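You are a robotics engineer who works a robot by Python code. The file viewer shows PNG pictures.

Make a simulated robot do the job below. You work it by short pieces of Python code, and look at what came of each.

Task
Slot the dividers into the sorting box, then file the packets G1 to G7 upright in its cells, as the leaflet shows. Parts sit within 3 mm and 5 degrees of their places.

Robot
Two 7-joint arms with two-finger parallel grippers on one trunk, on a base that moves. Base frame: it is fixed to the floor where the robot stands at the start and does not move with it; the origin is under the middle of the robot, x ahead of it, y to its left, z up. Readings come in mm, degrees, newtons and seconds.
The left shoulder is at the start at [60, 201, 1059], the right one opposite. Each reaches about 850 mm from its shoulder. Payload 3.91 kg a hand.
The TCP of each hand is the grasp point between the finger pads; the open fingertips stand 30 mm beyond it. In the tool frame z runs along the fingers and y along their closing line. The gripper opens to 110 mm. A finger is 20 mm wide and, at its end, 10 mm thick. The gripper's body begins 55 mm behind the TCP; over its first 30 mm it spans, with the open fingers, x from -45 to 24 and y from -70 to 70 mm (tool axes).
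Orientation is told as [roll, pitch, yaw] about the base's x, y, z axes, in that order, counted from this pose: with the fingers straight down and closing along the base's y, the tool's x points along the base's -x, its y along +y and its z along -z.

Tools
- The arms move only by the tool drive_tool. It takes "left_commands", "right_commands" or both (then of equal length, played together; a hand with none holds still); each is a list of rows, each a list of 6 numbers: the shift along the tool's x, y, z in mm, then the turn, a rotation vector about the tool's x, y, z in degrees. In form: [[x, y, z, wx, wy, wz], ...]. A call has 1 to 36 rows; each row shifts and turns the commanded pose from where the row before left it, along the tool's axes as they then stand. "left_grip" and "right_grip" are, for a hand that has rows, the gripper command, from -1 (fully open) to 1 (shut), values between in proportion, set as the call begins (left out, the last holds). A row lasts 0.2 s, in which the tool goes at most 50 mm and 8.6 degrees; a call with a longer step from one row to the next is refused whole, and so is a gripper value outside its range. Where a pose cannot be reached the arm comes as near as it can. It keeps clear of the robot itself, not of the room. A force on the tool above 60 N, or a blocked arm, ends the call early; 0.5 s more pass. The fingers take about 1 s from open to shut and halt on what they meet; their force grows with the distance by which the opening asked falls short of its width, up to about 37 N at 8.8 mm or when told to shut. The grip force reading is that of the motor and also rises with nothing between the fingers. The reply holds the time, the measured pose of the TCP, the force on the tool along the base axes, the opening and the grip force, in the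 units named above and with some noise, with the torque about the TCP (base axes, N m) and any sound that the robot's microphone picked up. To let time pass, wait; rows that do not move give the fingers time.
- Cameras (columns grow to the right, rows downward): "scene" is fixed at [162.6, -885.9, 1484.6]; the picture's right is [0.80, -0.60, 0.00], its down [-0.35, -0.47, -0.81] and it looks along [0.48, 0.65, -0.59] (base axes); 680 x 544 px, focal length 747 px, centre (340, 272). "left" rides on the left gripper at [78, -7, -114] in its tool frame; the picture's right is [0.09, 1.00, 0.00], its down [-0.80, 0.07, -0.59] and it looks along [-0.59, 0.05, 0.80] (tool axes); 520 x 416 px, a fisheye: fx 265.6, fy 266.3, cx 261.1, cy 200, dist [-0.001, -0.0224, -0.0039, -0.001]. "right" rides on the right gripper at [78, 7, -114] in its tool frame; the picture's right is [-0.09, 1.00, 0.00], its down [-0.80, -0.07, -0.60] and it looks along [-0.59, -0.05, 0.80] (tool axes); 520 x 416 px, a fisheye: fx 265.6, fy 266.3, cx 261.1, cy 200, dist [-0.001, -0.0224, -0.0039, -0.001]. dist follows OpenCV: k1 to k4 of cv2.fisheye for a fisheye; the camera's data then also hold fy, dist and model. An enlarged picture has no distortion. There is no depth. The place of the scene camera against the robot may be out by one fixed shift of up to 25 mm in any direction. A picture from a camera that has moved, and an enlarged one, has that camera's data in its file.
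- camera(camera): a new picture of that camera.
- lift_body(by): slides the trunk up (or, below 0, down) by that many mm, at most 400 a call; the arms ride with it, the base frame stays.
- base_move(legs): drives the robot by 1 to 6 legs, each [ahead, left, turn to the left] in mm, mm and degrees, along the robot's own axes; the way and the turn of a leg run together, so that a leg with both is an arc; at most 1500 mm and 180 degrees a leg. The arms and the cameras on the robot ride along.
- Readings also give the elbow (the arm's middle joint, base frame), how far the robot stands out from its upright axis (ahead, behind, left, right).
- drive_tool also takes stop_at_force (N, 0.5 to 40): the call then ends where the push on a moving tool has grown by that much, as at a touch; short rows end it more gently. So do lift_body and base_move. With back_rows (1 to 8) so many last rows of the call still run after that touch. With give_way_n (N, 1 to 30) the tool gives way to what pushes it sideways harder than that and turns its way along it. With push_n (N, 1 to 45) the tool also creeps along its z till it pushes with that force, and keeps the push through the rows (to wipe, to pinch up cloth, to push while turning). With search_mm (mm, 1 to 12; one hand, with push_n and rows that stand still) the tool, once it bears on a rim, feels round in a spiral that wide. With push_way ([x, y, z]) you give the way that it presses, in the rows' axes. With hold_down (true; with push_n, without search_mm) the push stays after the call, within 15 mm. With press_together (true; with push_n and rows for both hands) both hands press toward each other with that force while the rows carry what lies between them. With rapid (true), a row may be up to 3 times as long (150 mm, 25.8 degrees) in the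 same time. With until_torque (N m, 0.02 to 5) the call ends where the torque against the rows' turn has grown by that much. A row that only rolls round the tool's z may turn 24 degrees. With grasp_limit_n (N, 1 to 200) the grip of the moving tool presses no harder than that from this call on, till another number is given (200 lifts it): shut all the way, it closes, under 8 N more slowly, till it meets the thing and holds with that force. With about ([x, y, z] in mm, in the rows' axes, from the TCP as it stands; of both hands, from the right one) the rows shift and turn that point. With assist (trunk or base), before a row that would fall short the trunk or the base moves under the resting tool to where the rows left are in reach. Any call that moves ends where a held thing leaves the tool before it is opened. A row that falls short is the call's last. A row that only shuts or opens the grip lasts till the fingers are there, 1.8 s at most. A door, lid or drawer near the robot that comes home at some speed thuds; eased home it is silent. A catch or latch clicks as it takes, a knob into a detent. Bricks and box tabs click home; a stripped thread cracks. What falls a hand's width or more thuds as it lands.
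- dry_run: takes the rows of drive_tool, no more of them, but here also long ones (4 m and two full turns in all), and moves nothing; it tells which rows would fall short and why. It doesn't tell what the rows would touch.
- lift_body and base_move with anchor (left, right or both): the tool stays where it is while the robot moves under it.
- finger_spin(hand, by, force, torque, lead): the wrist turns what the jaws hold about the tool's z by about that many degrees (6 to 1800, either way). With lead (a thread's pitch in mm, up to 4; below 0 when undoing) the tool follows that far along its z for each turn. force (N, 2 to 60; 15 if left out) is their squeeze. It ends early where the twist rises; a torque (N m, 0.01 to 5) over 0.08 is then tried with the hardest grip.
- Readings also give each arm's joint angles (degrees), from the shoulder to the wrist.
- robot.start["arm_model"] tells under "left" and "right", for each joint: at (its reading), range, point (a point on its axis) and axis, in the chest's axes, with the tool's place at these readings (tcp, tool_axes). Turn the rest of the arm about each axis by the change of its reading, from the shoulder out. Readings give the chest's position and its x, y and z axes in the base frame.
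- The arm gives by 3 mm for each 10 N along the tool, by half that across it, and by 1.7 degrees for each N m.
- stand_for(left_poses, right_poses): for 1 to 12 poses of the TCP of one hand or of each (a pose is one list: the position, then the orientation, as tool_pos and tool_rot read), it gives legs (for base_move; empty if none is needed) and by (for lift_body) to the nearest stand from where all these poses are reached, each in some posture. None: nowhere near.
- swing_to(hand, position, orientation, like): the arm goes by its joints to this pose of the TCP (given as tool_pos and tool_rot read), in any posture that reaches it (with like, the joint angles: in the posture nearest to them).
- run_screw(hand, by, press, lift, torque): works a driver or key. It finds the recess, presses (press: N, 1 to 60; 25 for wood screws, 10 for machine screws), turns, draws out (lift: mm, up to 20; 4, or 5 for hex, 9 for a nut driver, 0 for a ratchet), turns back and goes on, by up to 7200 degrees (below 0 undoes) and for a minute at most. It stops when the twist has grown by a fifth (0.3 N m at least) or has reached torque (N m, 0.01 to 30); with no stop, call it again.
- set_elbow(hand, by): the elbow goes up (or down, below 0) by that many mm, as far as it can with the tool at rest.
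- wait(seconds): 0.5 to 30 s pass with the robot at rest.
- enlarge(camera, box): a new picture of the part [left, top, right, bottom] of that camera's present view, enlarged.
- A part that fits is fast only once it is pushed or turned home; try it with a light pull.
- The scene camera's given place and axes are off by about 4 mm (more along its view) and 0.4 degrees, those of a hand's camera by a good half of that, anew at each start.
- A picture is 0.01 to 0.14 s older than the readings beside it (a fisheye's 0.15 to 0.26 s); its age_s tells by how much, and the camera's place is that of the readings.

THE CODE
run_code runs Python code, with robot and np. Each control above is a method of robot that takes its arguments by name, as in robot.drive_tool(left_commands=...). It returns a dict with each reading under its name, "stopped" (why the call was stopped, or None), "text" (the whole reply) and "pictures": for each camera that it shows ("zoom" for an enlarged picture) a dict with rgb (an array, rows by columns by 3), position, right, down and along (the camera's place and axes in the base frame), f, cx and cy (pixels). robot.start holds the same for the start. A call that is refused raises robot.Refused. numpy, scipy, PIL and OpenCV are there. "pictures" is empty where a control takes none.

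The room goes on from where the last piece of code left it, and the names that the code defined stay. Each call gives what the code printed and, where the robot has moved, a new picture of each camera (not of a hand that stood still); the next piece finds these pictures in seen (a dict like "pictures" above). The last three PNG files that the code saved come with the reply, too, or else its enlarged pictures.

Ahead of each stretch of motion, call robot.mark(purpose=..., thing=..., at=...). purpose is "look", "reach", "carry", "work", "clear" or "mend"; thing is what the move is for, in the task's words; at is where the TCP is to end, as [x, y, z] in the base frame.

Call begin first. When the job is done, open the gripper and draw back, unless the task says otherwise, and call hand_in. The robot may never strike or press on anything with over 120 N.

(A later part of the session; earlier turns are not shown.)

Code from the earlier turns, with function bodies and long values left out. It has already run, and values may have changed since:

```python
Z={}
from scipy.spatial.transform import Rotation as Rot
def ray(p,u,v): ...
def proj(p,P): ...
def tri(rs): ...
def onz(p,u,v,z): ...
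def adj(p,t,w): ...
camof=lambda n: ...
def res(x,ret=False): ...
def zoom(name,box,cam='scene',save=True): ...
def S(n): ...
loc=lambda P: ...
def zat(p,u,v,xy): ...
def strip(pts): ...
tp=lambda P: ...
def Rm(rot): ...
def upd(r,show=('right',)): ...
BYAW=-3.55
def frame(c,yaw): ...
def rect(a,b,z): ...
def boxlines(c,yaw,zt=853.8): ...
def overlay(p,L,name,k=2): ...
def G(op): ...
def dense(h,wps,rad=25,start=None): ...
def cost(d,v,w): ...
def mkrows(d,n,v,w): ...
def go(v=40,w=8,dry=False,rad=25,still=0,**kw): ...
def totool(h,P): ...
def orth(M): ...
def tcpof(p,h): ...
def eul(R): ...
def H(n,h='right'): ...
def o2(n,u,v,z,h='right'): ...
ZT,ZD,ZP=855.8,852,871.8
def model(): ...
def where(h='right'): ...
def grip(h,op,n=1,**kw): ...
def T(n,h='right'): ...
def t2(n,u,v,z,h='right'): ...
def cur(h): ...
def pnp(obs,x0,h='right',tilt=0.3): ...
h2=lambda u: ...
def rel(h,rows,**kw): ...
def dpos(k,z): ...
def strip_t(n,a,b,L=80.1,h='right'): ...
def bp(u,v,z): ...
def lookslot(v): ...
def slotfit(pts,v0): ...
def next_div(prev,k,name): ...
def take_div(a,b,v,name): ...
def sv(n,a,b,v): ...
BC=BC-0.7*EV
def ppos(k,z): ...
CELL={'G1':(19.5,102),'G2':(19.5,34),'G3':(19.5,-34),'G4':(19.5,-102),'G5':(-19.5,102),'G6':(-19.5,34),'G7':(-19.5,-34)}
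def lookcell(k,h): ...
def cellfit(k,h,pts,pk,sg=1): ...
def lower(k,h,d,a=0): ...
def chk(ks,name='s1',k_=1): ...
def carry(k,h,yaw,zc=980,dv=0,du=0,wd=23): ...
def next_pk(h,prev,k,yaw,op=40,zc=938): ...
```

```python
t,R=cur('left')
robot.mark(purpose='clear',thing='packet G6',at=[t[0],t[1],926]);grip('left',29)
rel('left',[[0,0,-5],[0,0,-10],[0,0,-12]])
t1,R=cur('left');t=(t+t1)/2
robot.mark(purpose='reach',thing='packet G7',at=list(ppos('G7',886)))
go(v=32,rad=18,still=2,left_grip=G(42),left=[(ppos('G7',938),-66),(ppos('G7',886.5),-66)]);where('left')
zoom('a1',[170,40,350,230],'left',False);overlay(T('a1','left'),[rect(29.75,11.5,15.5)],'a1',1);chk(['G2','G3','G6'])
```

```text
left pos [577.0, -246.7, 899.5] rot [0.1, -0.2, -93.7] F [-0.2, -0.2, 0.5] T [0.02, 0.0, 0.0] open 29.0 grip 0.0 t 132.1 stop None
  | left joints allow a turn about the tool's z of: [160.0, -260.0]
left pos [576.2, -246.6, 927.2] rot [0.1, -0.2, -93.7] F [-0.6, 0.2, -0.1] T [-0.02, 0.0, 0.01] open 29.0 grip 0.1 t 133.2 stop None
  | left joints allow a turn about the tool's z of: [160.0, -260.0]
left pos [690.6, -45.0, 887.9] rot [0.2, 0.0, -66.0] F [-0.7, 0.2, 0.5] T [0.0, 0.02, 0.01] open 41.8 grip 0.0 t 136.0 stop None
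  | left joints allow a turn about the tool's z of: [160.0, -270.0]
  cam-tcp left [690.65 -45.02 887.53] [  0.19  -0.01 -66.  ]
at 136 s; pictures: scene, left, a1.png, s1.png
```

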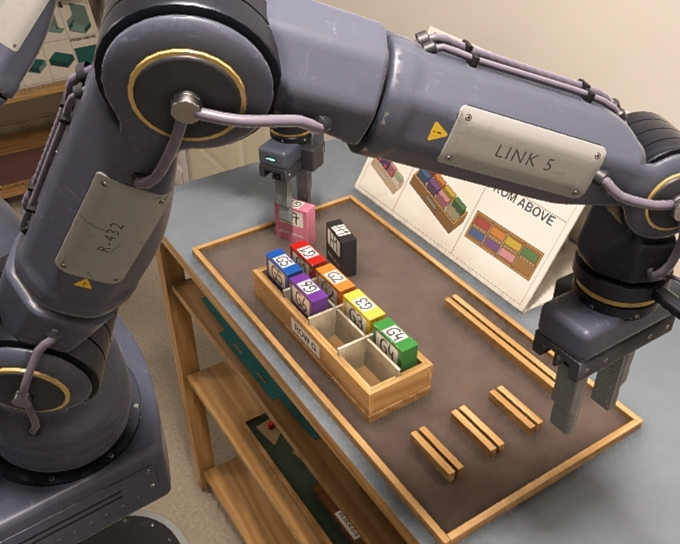

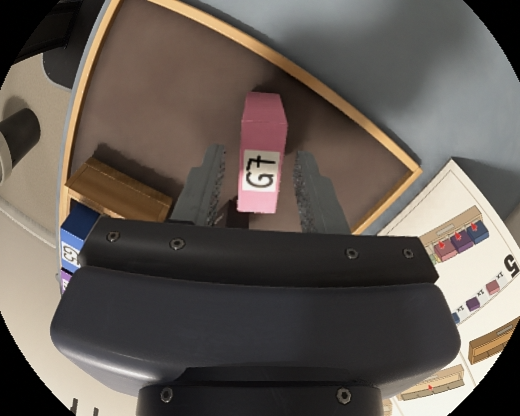

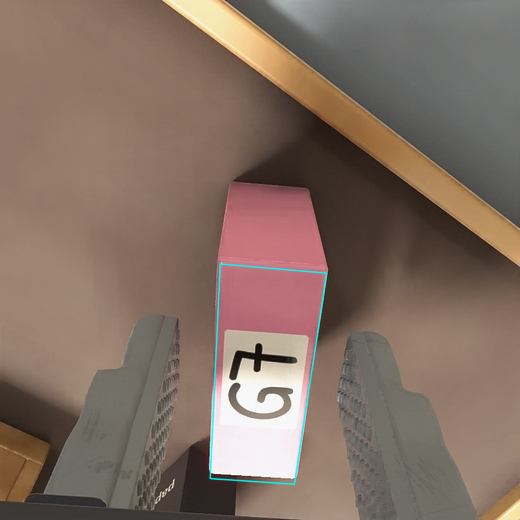

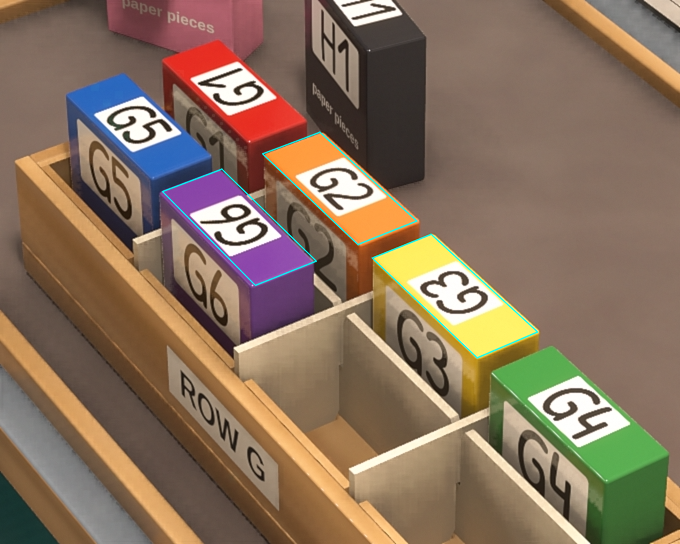

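```python
carry('G7','left',-90+BYAW,zc=994,dv=-0.5)
```

```text
left pos [690.7, -44.8, 886.2] rot [0.1, 0.3, -65.9] F [0.6, 0.3, 2.2] T [0.07, 0.03, -0.03] open 22.9 grip 13.7 t 138.1 stop None
  | left joints allow a turn about the tool's z of: [160.0, -270.0]
left pos [570.7, -315.1, 952.1] rot [0.1, -0.1, -93.5] F [-0.9, -0.3, 0.6] T [0.0, 0.01, -0.01] open 22.9 grip 13.7 t 142.1 stop None
  | left joints allow a turn about the tool's z of: [160.0, -250.0]
  cam-tcp left [ 570.74 -314.86  952.73] [  0.04  -0.11 -93.5 ]
at 142 s; pictures: scene, left, a1.png, s1.png
```

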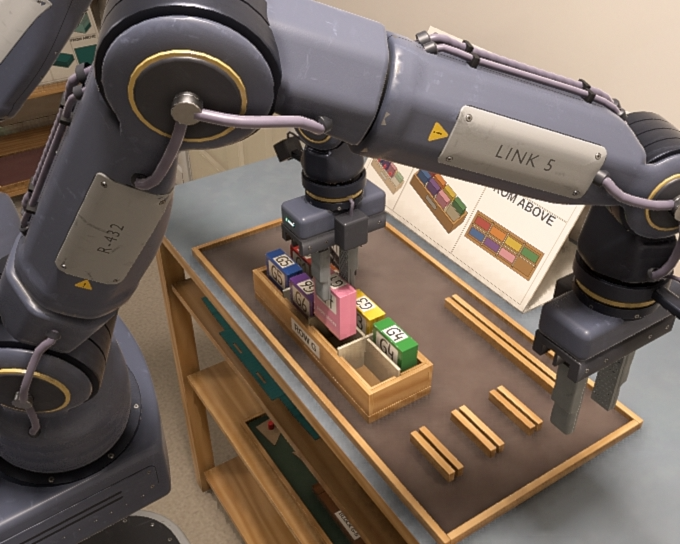

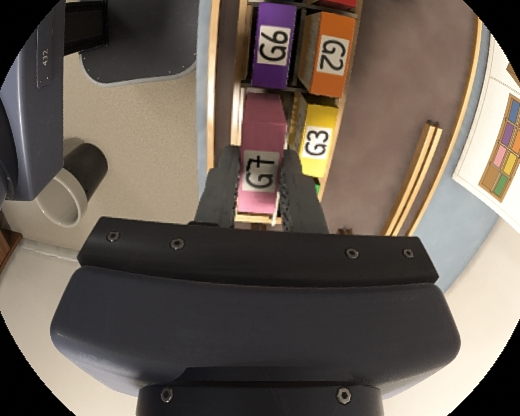

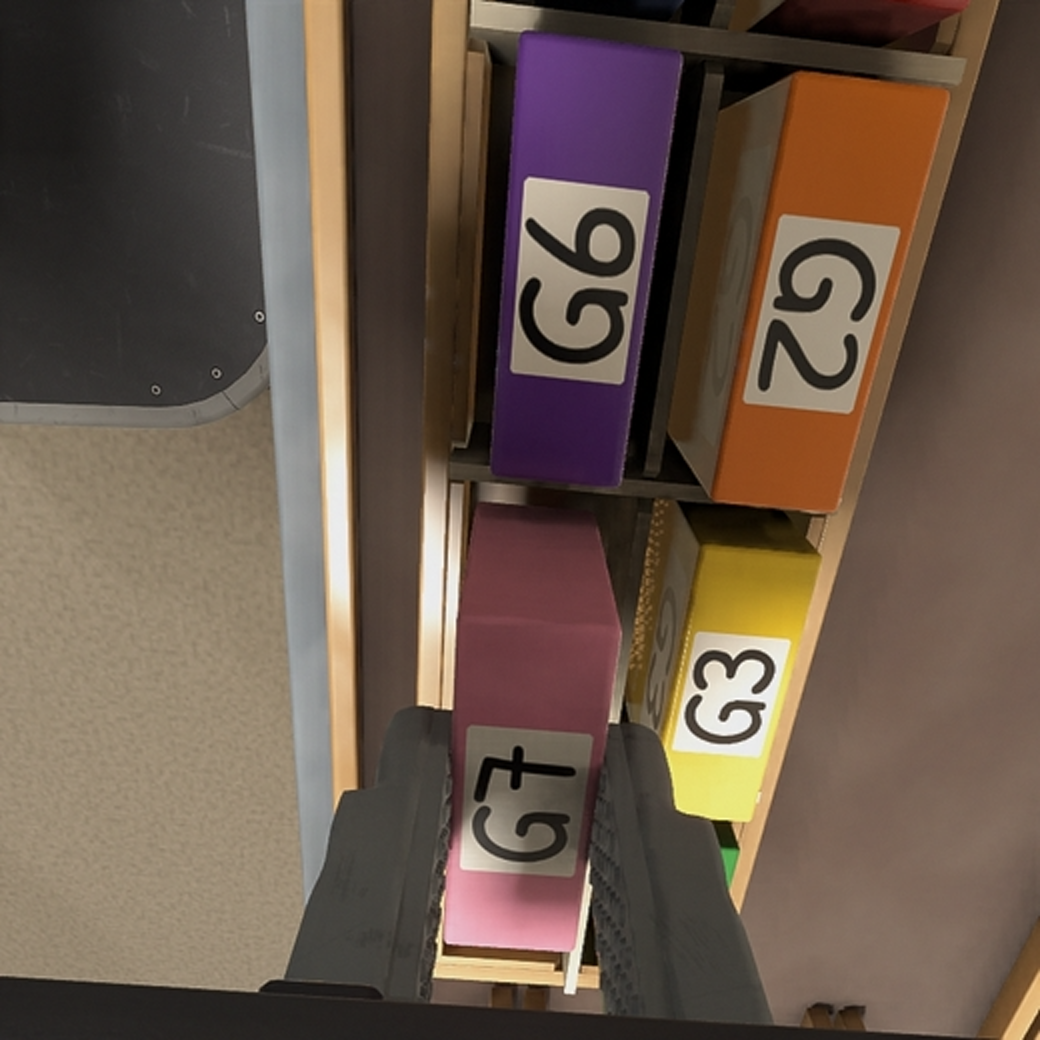

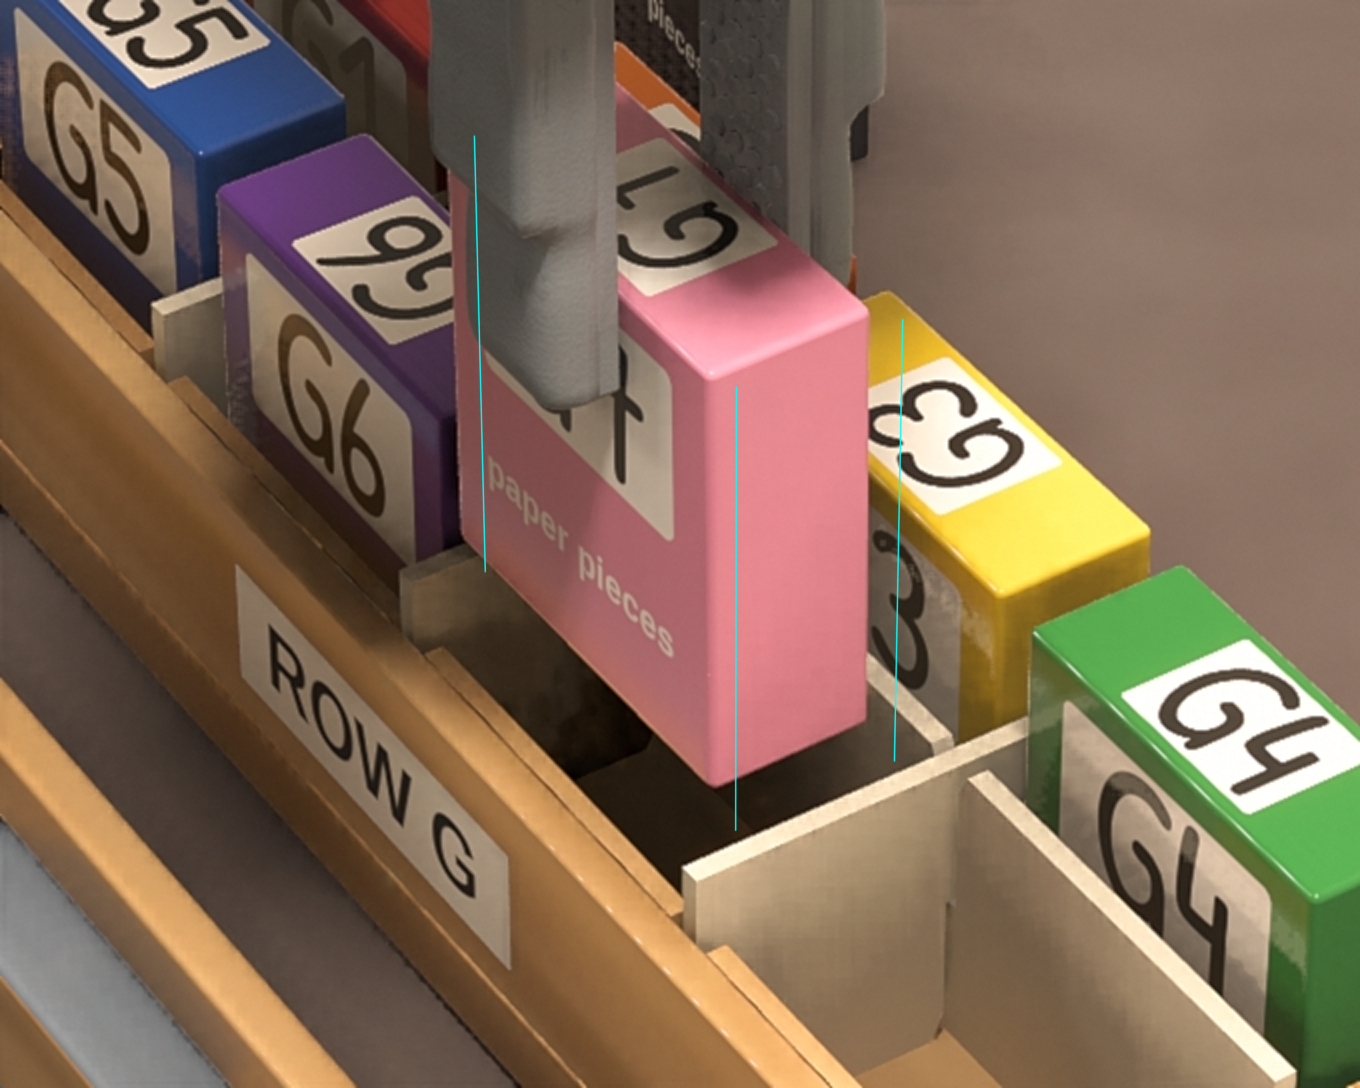

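```python
d,a=cellfit('G7','left',[(485,53,-37.7,63.9,0),(467,443,-37.7,4.1,0),(651,472,0,4.1,10.3),(714,73,0,63.9,10.3),(450,477,-40,-1.5,10.3),(470,25,-40,66.5,10.3),(960,85,40,66.5,10.3),(570,993,0,-137.4,10.3)],[(458,617),(620,631),(573,951),(444,942),(477,503),(595,514)],-1)
print(sv('s1',714,788,-63.75-d[0]),sv('s1',865,721,-63.75-d[0]))
print([t2('a1',*q,67,'left') for q in[(698,544),(822,555),(751,822)]])
assert abs(d[0])<3 and 0<d[1]<4.5
lower('G7','left',[d[0],d[1]*0.9,d[2]+1],0)
```

```text
pose [-0.08  2.7  98.99 -0.02  0.08  0.21] res [ 0.45  2.05 -0.38 -2.09  0.77 -2.08  0.45  1.97  1.1   3.19 -0.26 -2.29 -1.04 -1.41 -1.4   1.01 -0.24  0.83]
box centre [ 595.05 -282.56  853.75]
pose [ 0.52 -0.3  16.97 -0.09 -0.02 -0.15] res [ 0.72  0.04 -0.64 -0.39 -0.96  0.27  0.71  0.71  1.37 -0.02 -1.22 -0.57 -0.07 -0.02]
corr [-0.58  2.92 52.01] yaw 0.3544827697429406
[-34.12 -63.17 873.74] [-11.47 -63.17 874.01]
[array([30.16, 30.04, 67.  ]), array([30.23, 53.73, 67.  ]), array([-28.8 ,  53.89,  67.  ])]
left pos [575.9, -316.7, 900.7] rot [0.1, 0.0, -93.5] F [0.1, 0.1, 0.0] T [0.0, 0.0, 0.06] open 22.9 grip 13.9 t 145.4 stop stopped in row 14 (left hand): the force on the tool changed by as much as was asked; the commanded pose now lies on the row's line, as far along as the tool got
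  | left joints allow a turn about the tool's z of: [160.0, -250.0]
  | stopped in row 14 (left hand): the force on the tool changed by as much as was asked; the commanded pose now lies on the row's line, as far along as the tool got
  cam-tcp left [ 575.2  -316.81  901.07] [  0.08  -0.08 -93.51]
at 145 s; pictures: scene, left, s1.png
```

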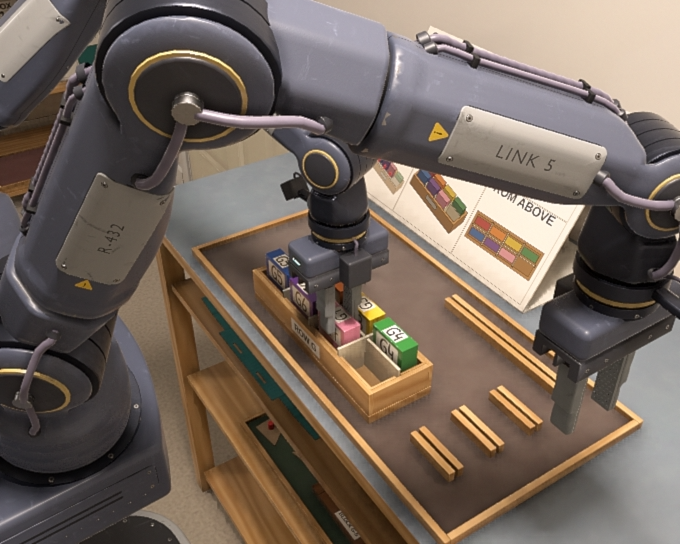

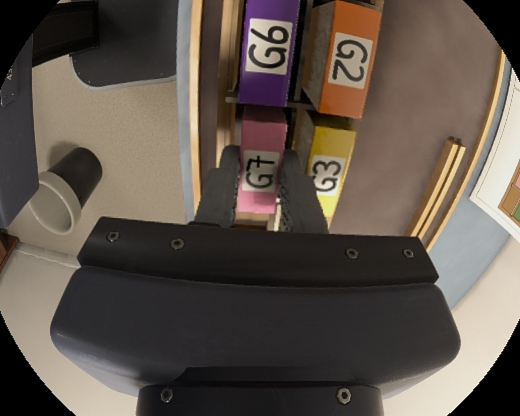

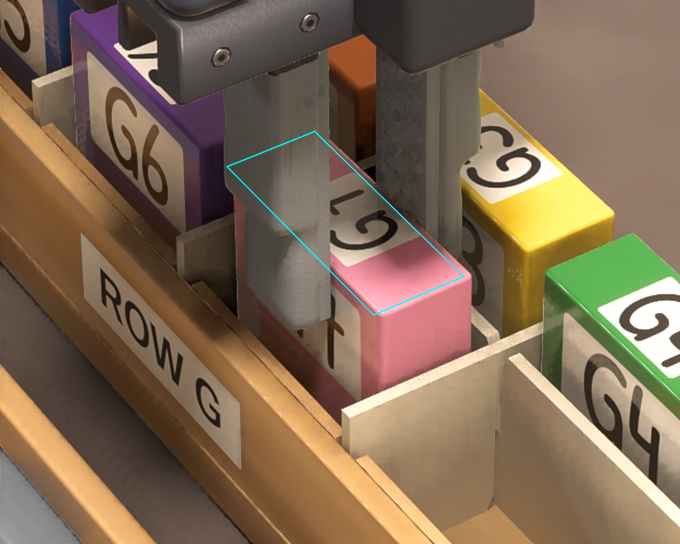

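```python
zoom('a1',[190,60,370,235],'left',False);overlay(T('a1','left'),[np.array(rect(29.75,11.5,16.5))+[0.5+a_,-0.3+b_,0] for a_ in(0,68) for b_ in(0,39)],'a1')
```

```text
at 145 s; pictures: a1.png
```

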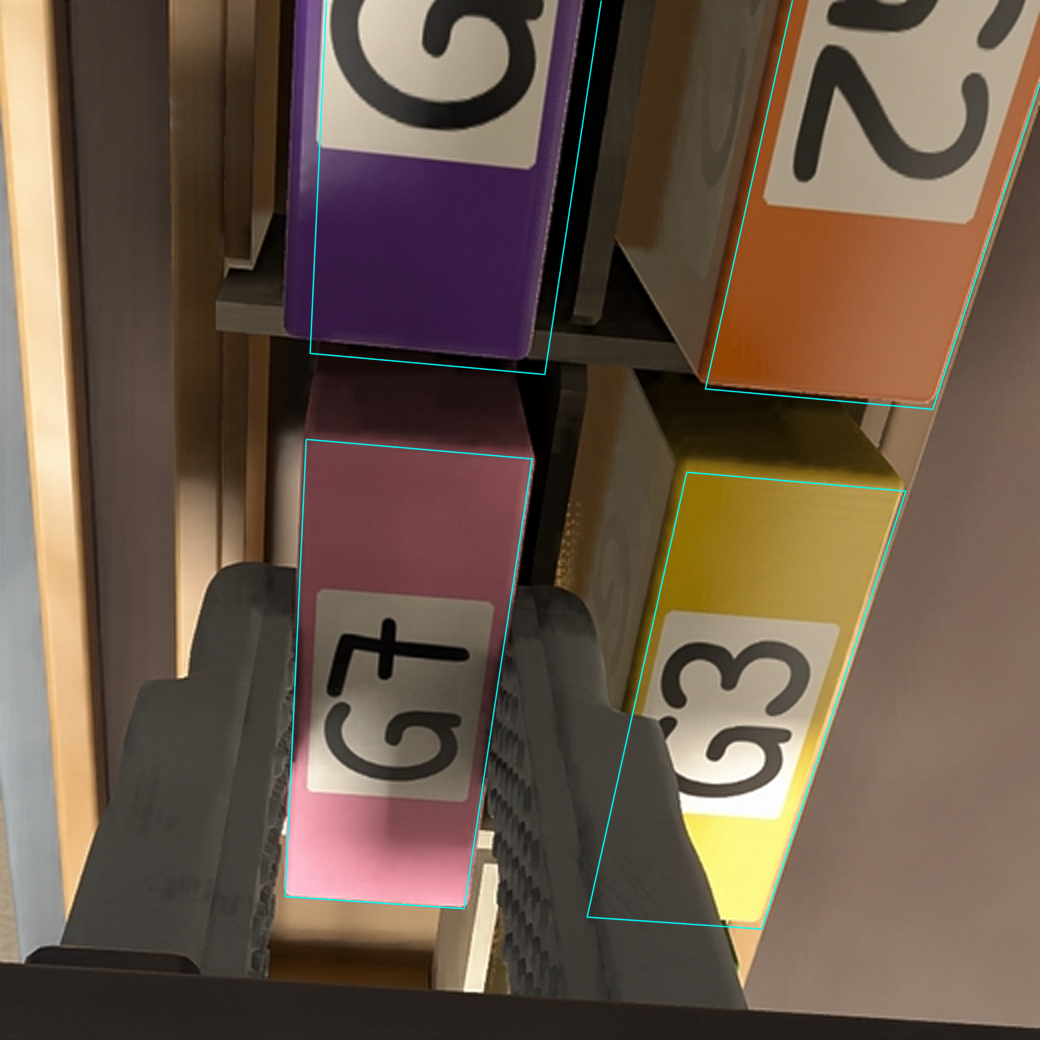

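```python
robot.mark(purpose='clear',thing='packet G7',at=[595,-240,1070]);grip('left',28)
rel('left',[[0,0,-5],[0,0,-10],[0,0,-12]])
D=dense('left',[([595,-240,1070],-93.5)]);rows=mkrows(D,7,32,8)+[[0]*6]*2
upd(robot.drive_tool(left_commands=rows,left_grip=-1,right_commands=[[0]*6]*len(rows),right_grip=-1),('left','right'))
chk(list(CELL),'s1',2)
zoom('a1',[170,35,360,225],'left',False);overlay(Z['a1'],[],'a1')
```

```text
left pos [576.0, -316.3, 900.5] rot [-0.1, 0.2, -93.6] F [0.2, -0.7, -0.1] T [0.0, 0.01, 0.02] open 29.9 grip 0.1 t 146.6 stop None
  | left joints allow a turn about the tool's z of: [160.0, -250.0]
left pos [575.2, -316.2, 928.7] rot [0.2, -0.1, -93.5] F [0.2, 0.5, 0.5] T [-0.05, 0.0, 0.0] open 27.0 grip 0.1 t 147.9 stop None
  | left joints allow a turn about the tool's z of: [160.0, -250.0]
left pos [595.2, -239.8, 1069.3] rot [-0.2, 0.3, -93.3] F [0.3, -0.2, -0.2] T [0.0, 0.01, 0.05] open 109.6 grip 0.1 t 149.8 stop None
right pos [590.2, -651.4, 1020.6] rot [0.1, 0.1, 86.5] F [0.0, -0.6, 0.6] T [0.01, -0.02, 0.01] open 110.3 grip 0.1 t 149.8 stop None
  | left joints allow a turn about the tool's z of: [150.0, -260.0]
  | right joints allow a turn about the tool's z of: [340.0, -60.0]
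at 150 s; pictures: scene, right, left, s1.png, a1.png
```

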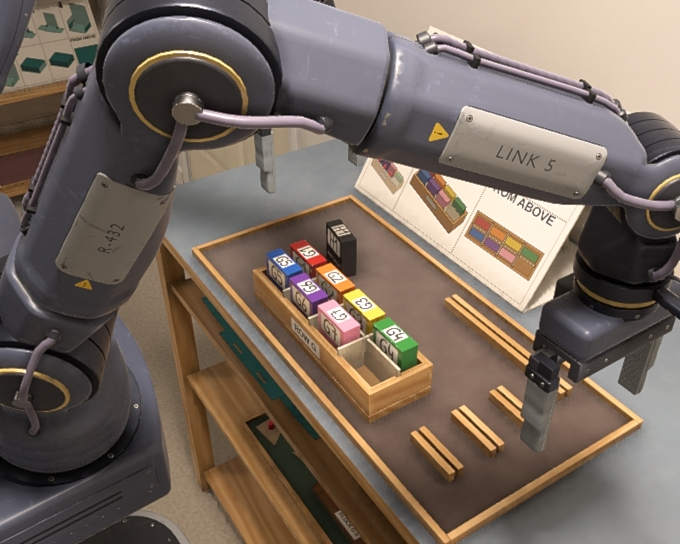

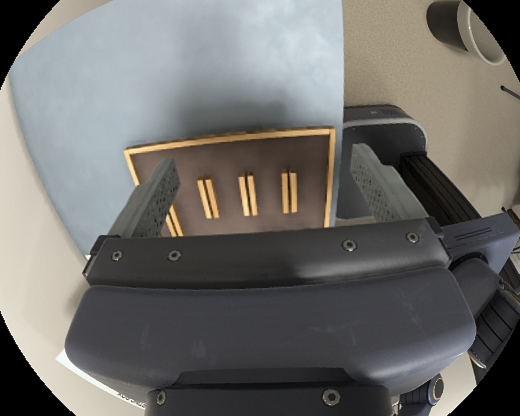

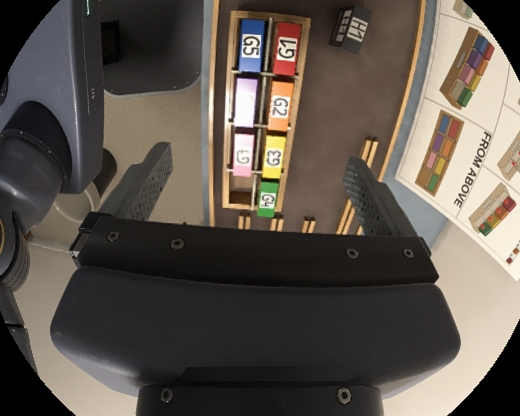

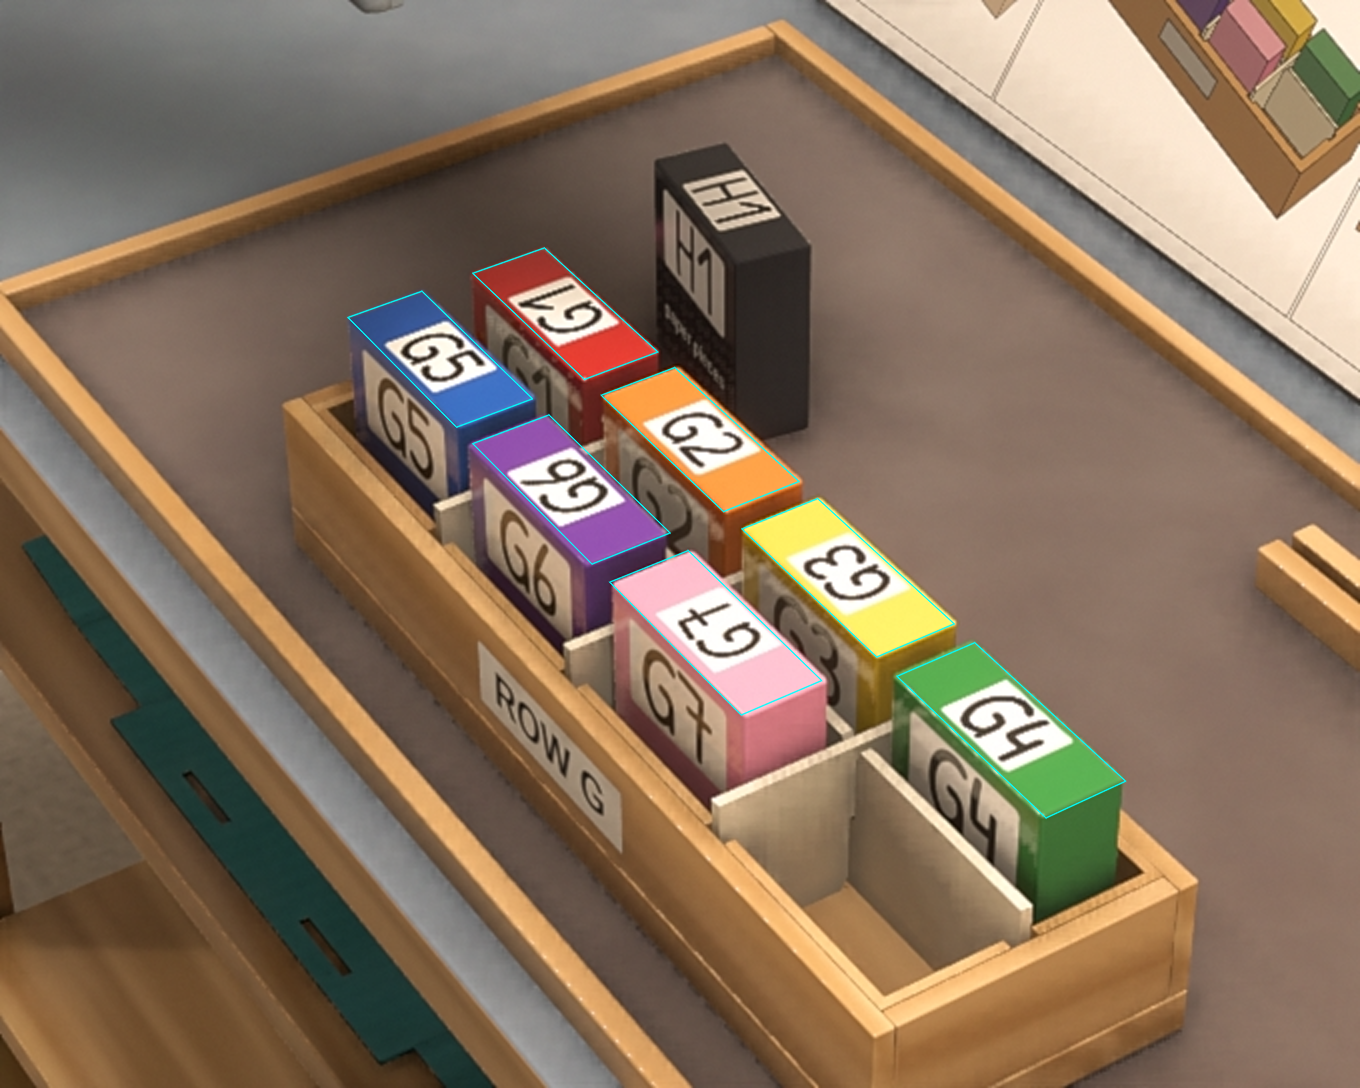

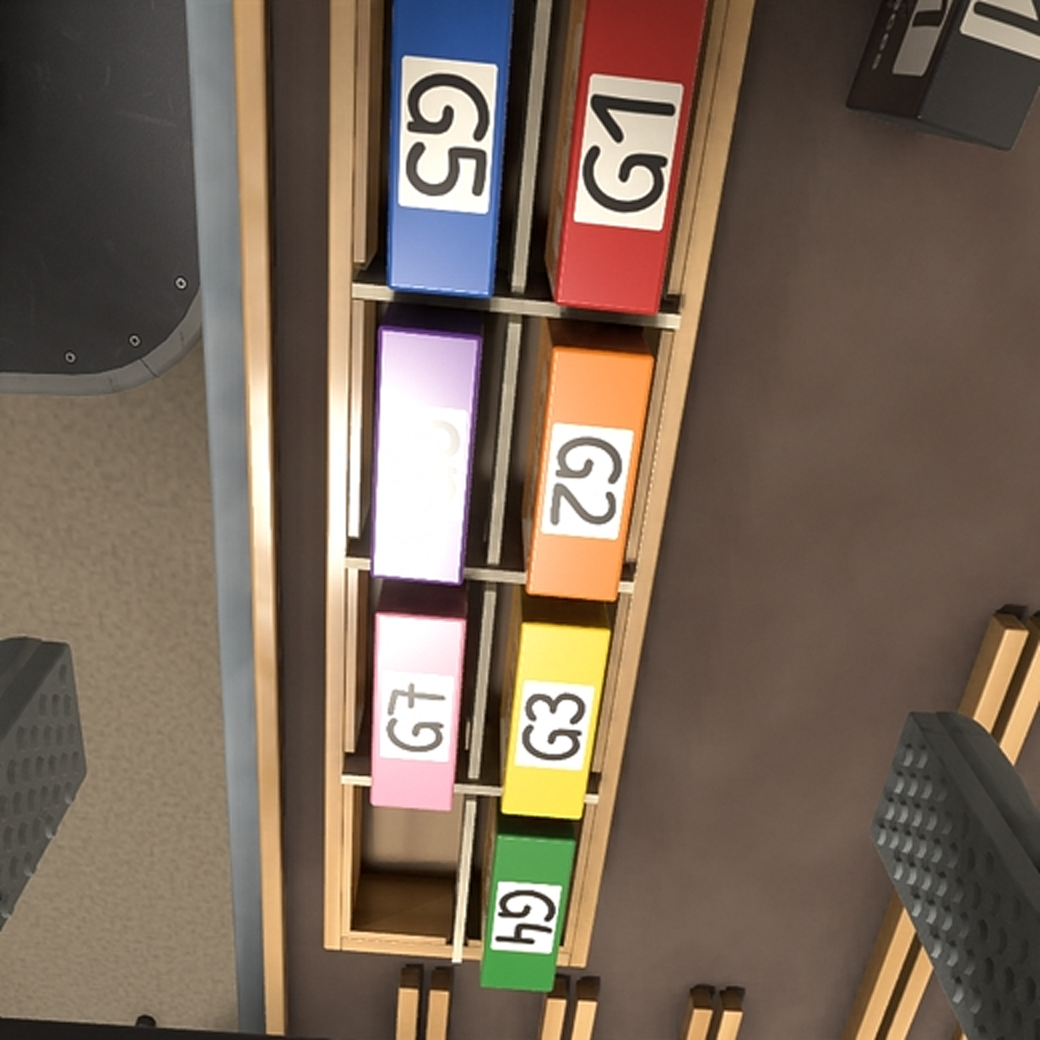

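```python
cc=np.array([onz(S('s1'),h2(a),h2(b),ZT) for a,b in[(283,403),(1198,880),(876,1038)]])
ctr=(cc[0]+cc[1])/2;e2=cc[0]-cc[2];e2/=np.linalg.norm(e2);e1=np.array([e2[1],-e2[0],0]);print('box',ctr,'model',BC,np.degrees(np.arctan2(e1[1],e1[0])))
sp={'G5':[(348,318),(422,292),(535,398),(459,426)],'G1':[(473,275),(545,249),(658,353),(584,381)],'G6':[(469,443),(546,415),(666,534),(589,565)],'G2':[(602,397),(678,369),(802,483),(727,514)],'G7':[(613,581),(693,551),(826,681),(747,715)],'G3':[(742,528),(821,499),(956,624),(878,657)],'G4':[(893,676),(973,643),(1122,782),(1042,818)]}
hp={'G6':[(377,325),(482,333),(462,585),(371,578)],'G2':[(553,345),(655,354),(616,603),(527,596)],'G7':[(376,612),(465,618),(450,810),(371,805)],'G3':[(522,622),(610,629),(580,819),(501,813)],'G4':[(497,834),(574,839),(551,991),(481,986)]}
xb=pnp([('a1',a,b,[v,u,-dz]) for a,b,u,v,dz in[(324,949,-46.6,-143.6,0),(586,968,46.6,-143.6,0),(367,263,-37.7,72.1,0),(670,293,37.7,72.1,0),(360,537,-37.7,4.1,0),(355,751,-37.7,-63.9,0)]],[-43,0,214,0,0,0],'left',0.3)
Rb=Rot.from_euler('xyz',xb[3:],degrees=True)
for k in CELL:
    P=np.mean([onz(S('s1'),h2(a),h2(b),886.1) for a,b in sp[k]],0)-ctr;o=[np.array([P@e1,P@e2])-CELL[k]]
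    if k in hp:
        Q=[]
        for a,b in hp[k]:
            o_,d_=ray(T('a1','left'),h2(a),h2(b));o_=Rb.inv().apply(o_-xb[:3]);d_=Rb.inv().apply(d_);Q.append(o_+d_*(-30.2-o_[2])/d_[2])
        Q=np.mean(Q,0);o.append(np.array([Q[1],Q[0]])-CELL[k])
    print(k,o)
```

```text
box [ 593.87 -282.16  855.8 ] model [ 593.85 -282.89  855.8 ] -3.5944206447136033
pose [-41.64   3.23 214.98   0.02  -0.04   0.27] res [ 0.37 -0.12  0.41 -0.19 -0.25 -0.67  0.06  0.98 -0.05 -0.46 -0.38  0.41  0.12 -0.22]
G1 [array([-0.16, -1.24])]
G2 [array([ 0.34, -1.69]), array([ 0.79, -0.69])]
G3 [array([ 0.6 , -0.85]), array([0.46, 0.08])]
G4 [array([-0.43, -0.32]), array([-0.07,  1.36])]
G5 [array([ 0.44, -0.83])]
G6 [array([-0.64, -0.35]), array([-0.84,  0.15])]
G7 [array([ 1.15, -1.28]), array([ 0.94, -0.55])]
at 150 s; pictures: none, as the robot has not moved
```

Request:
hand_in()

```text
Handed in.
```

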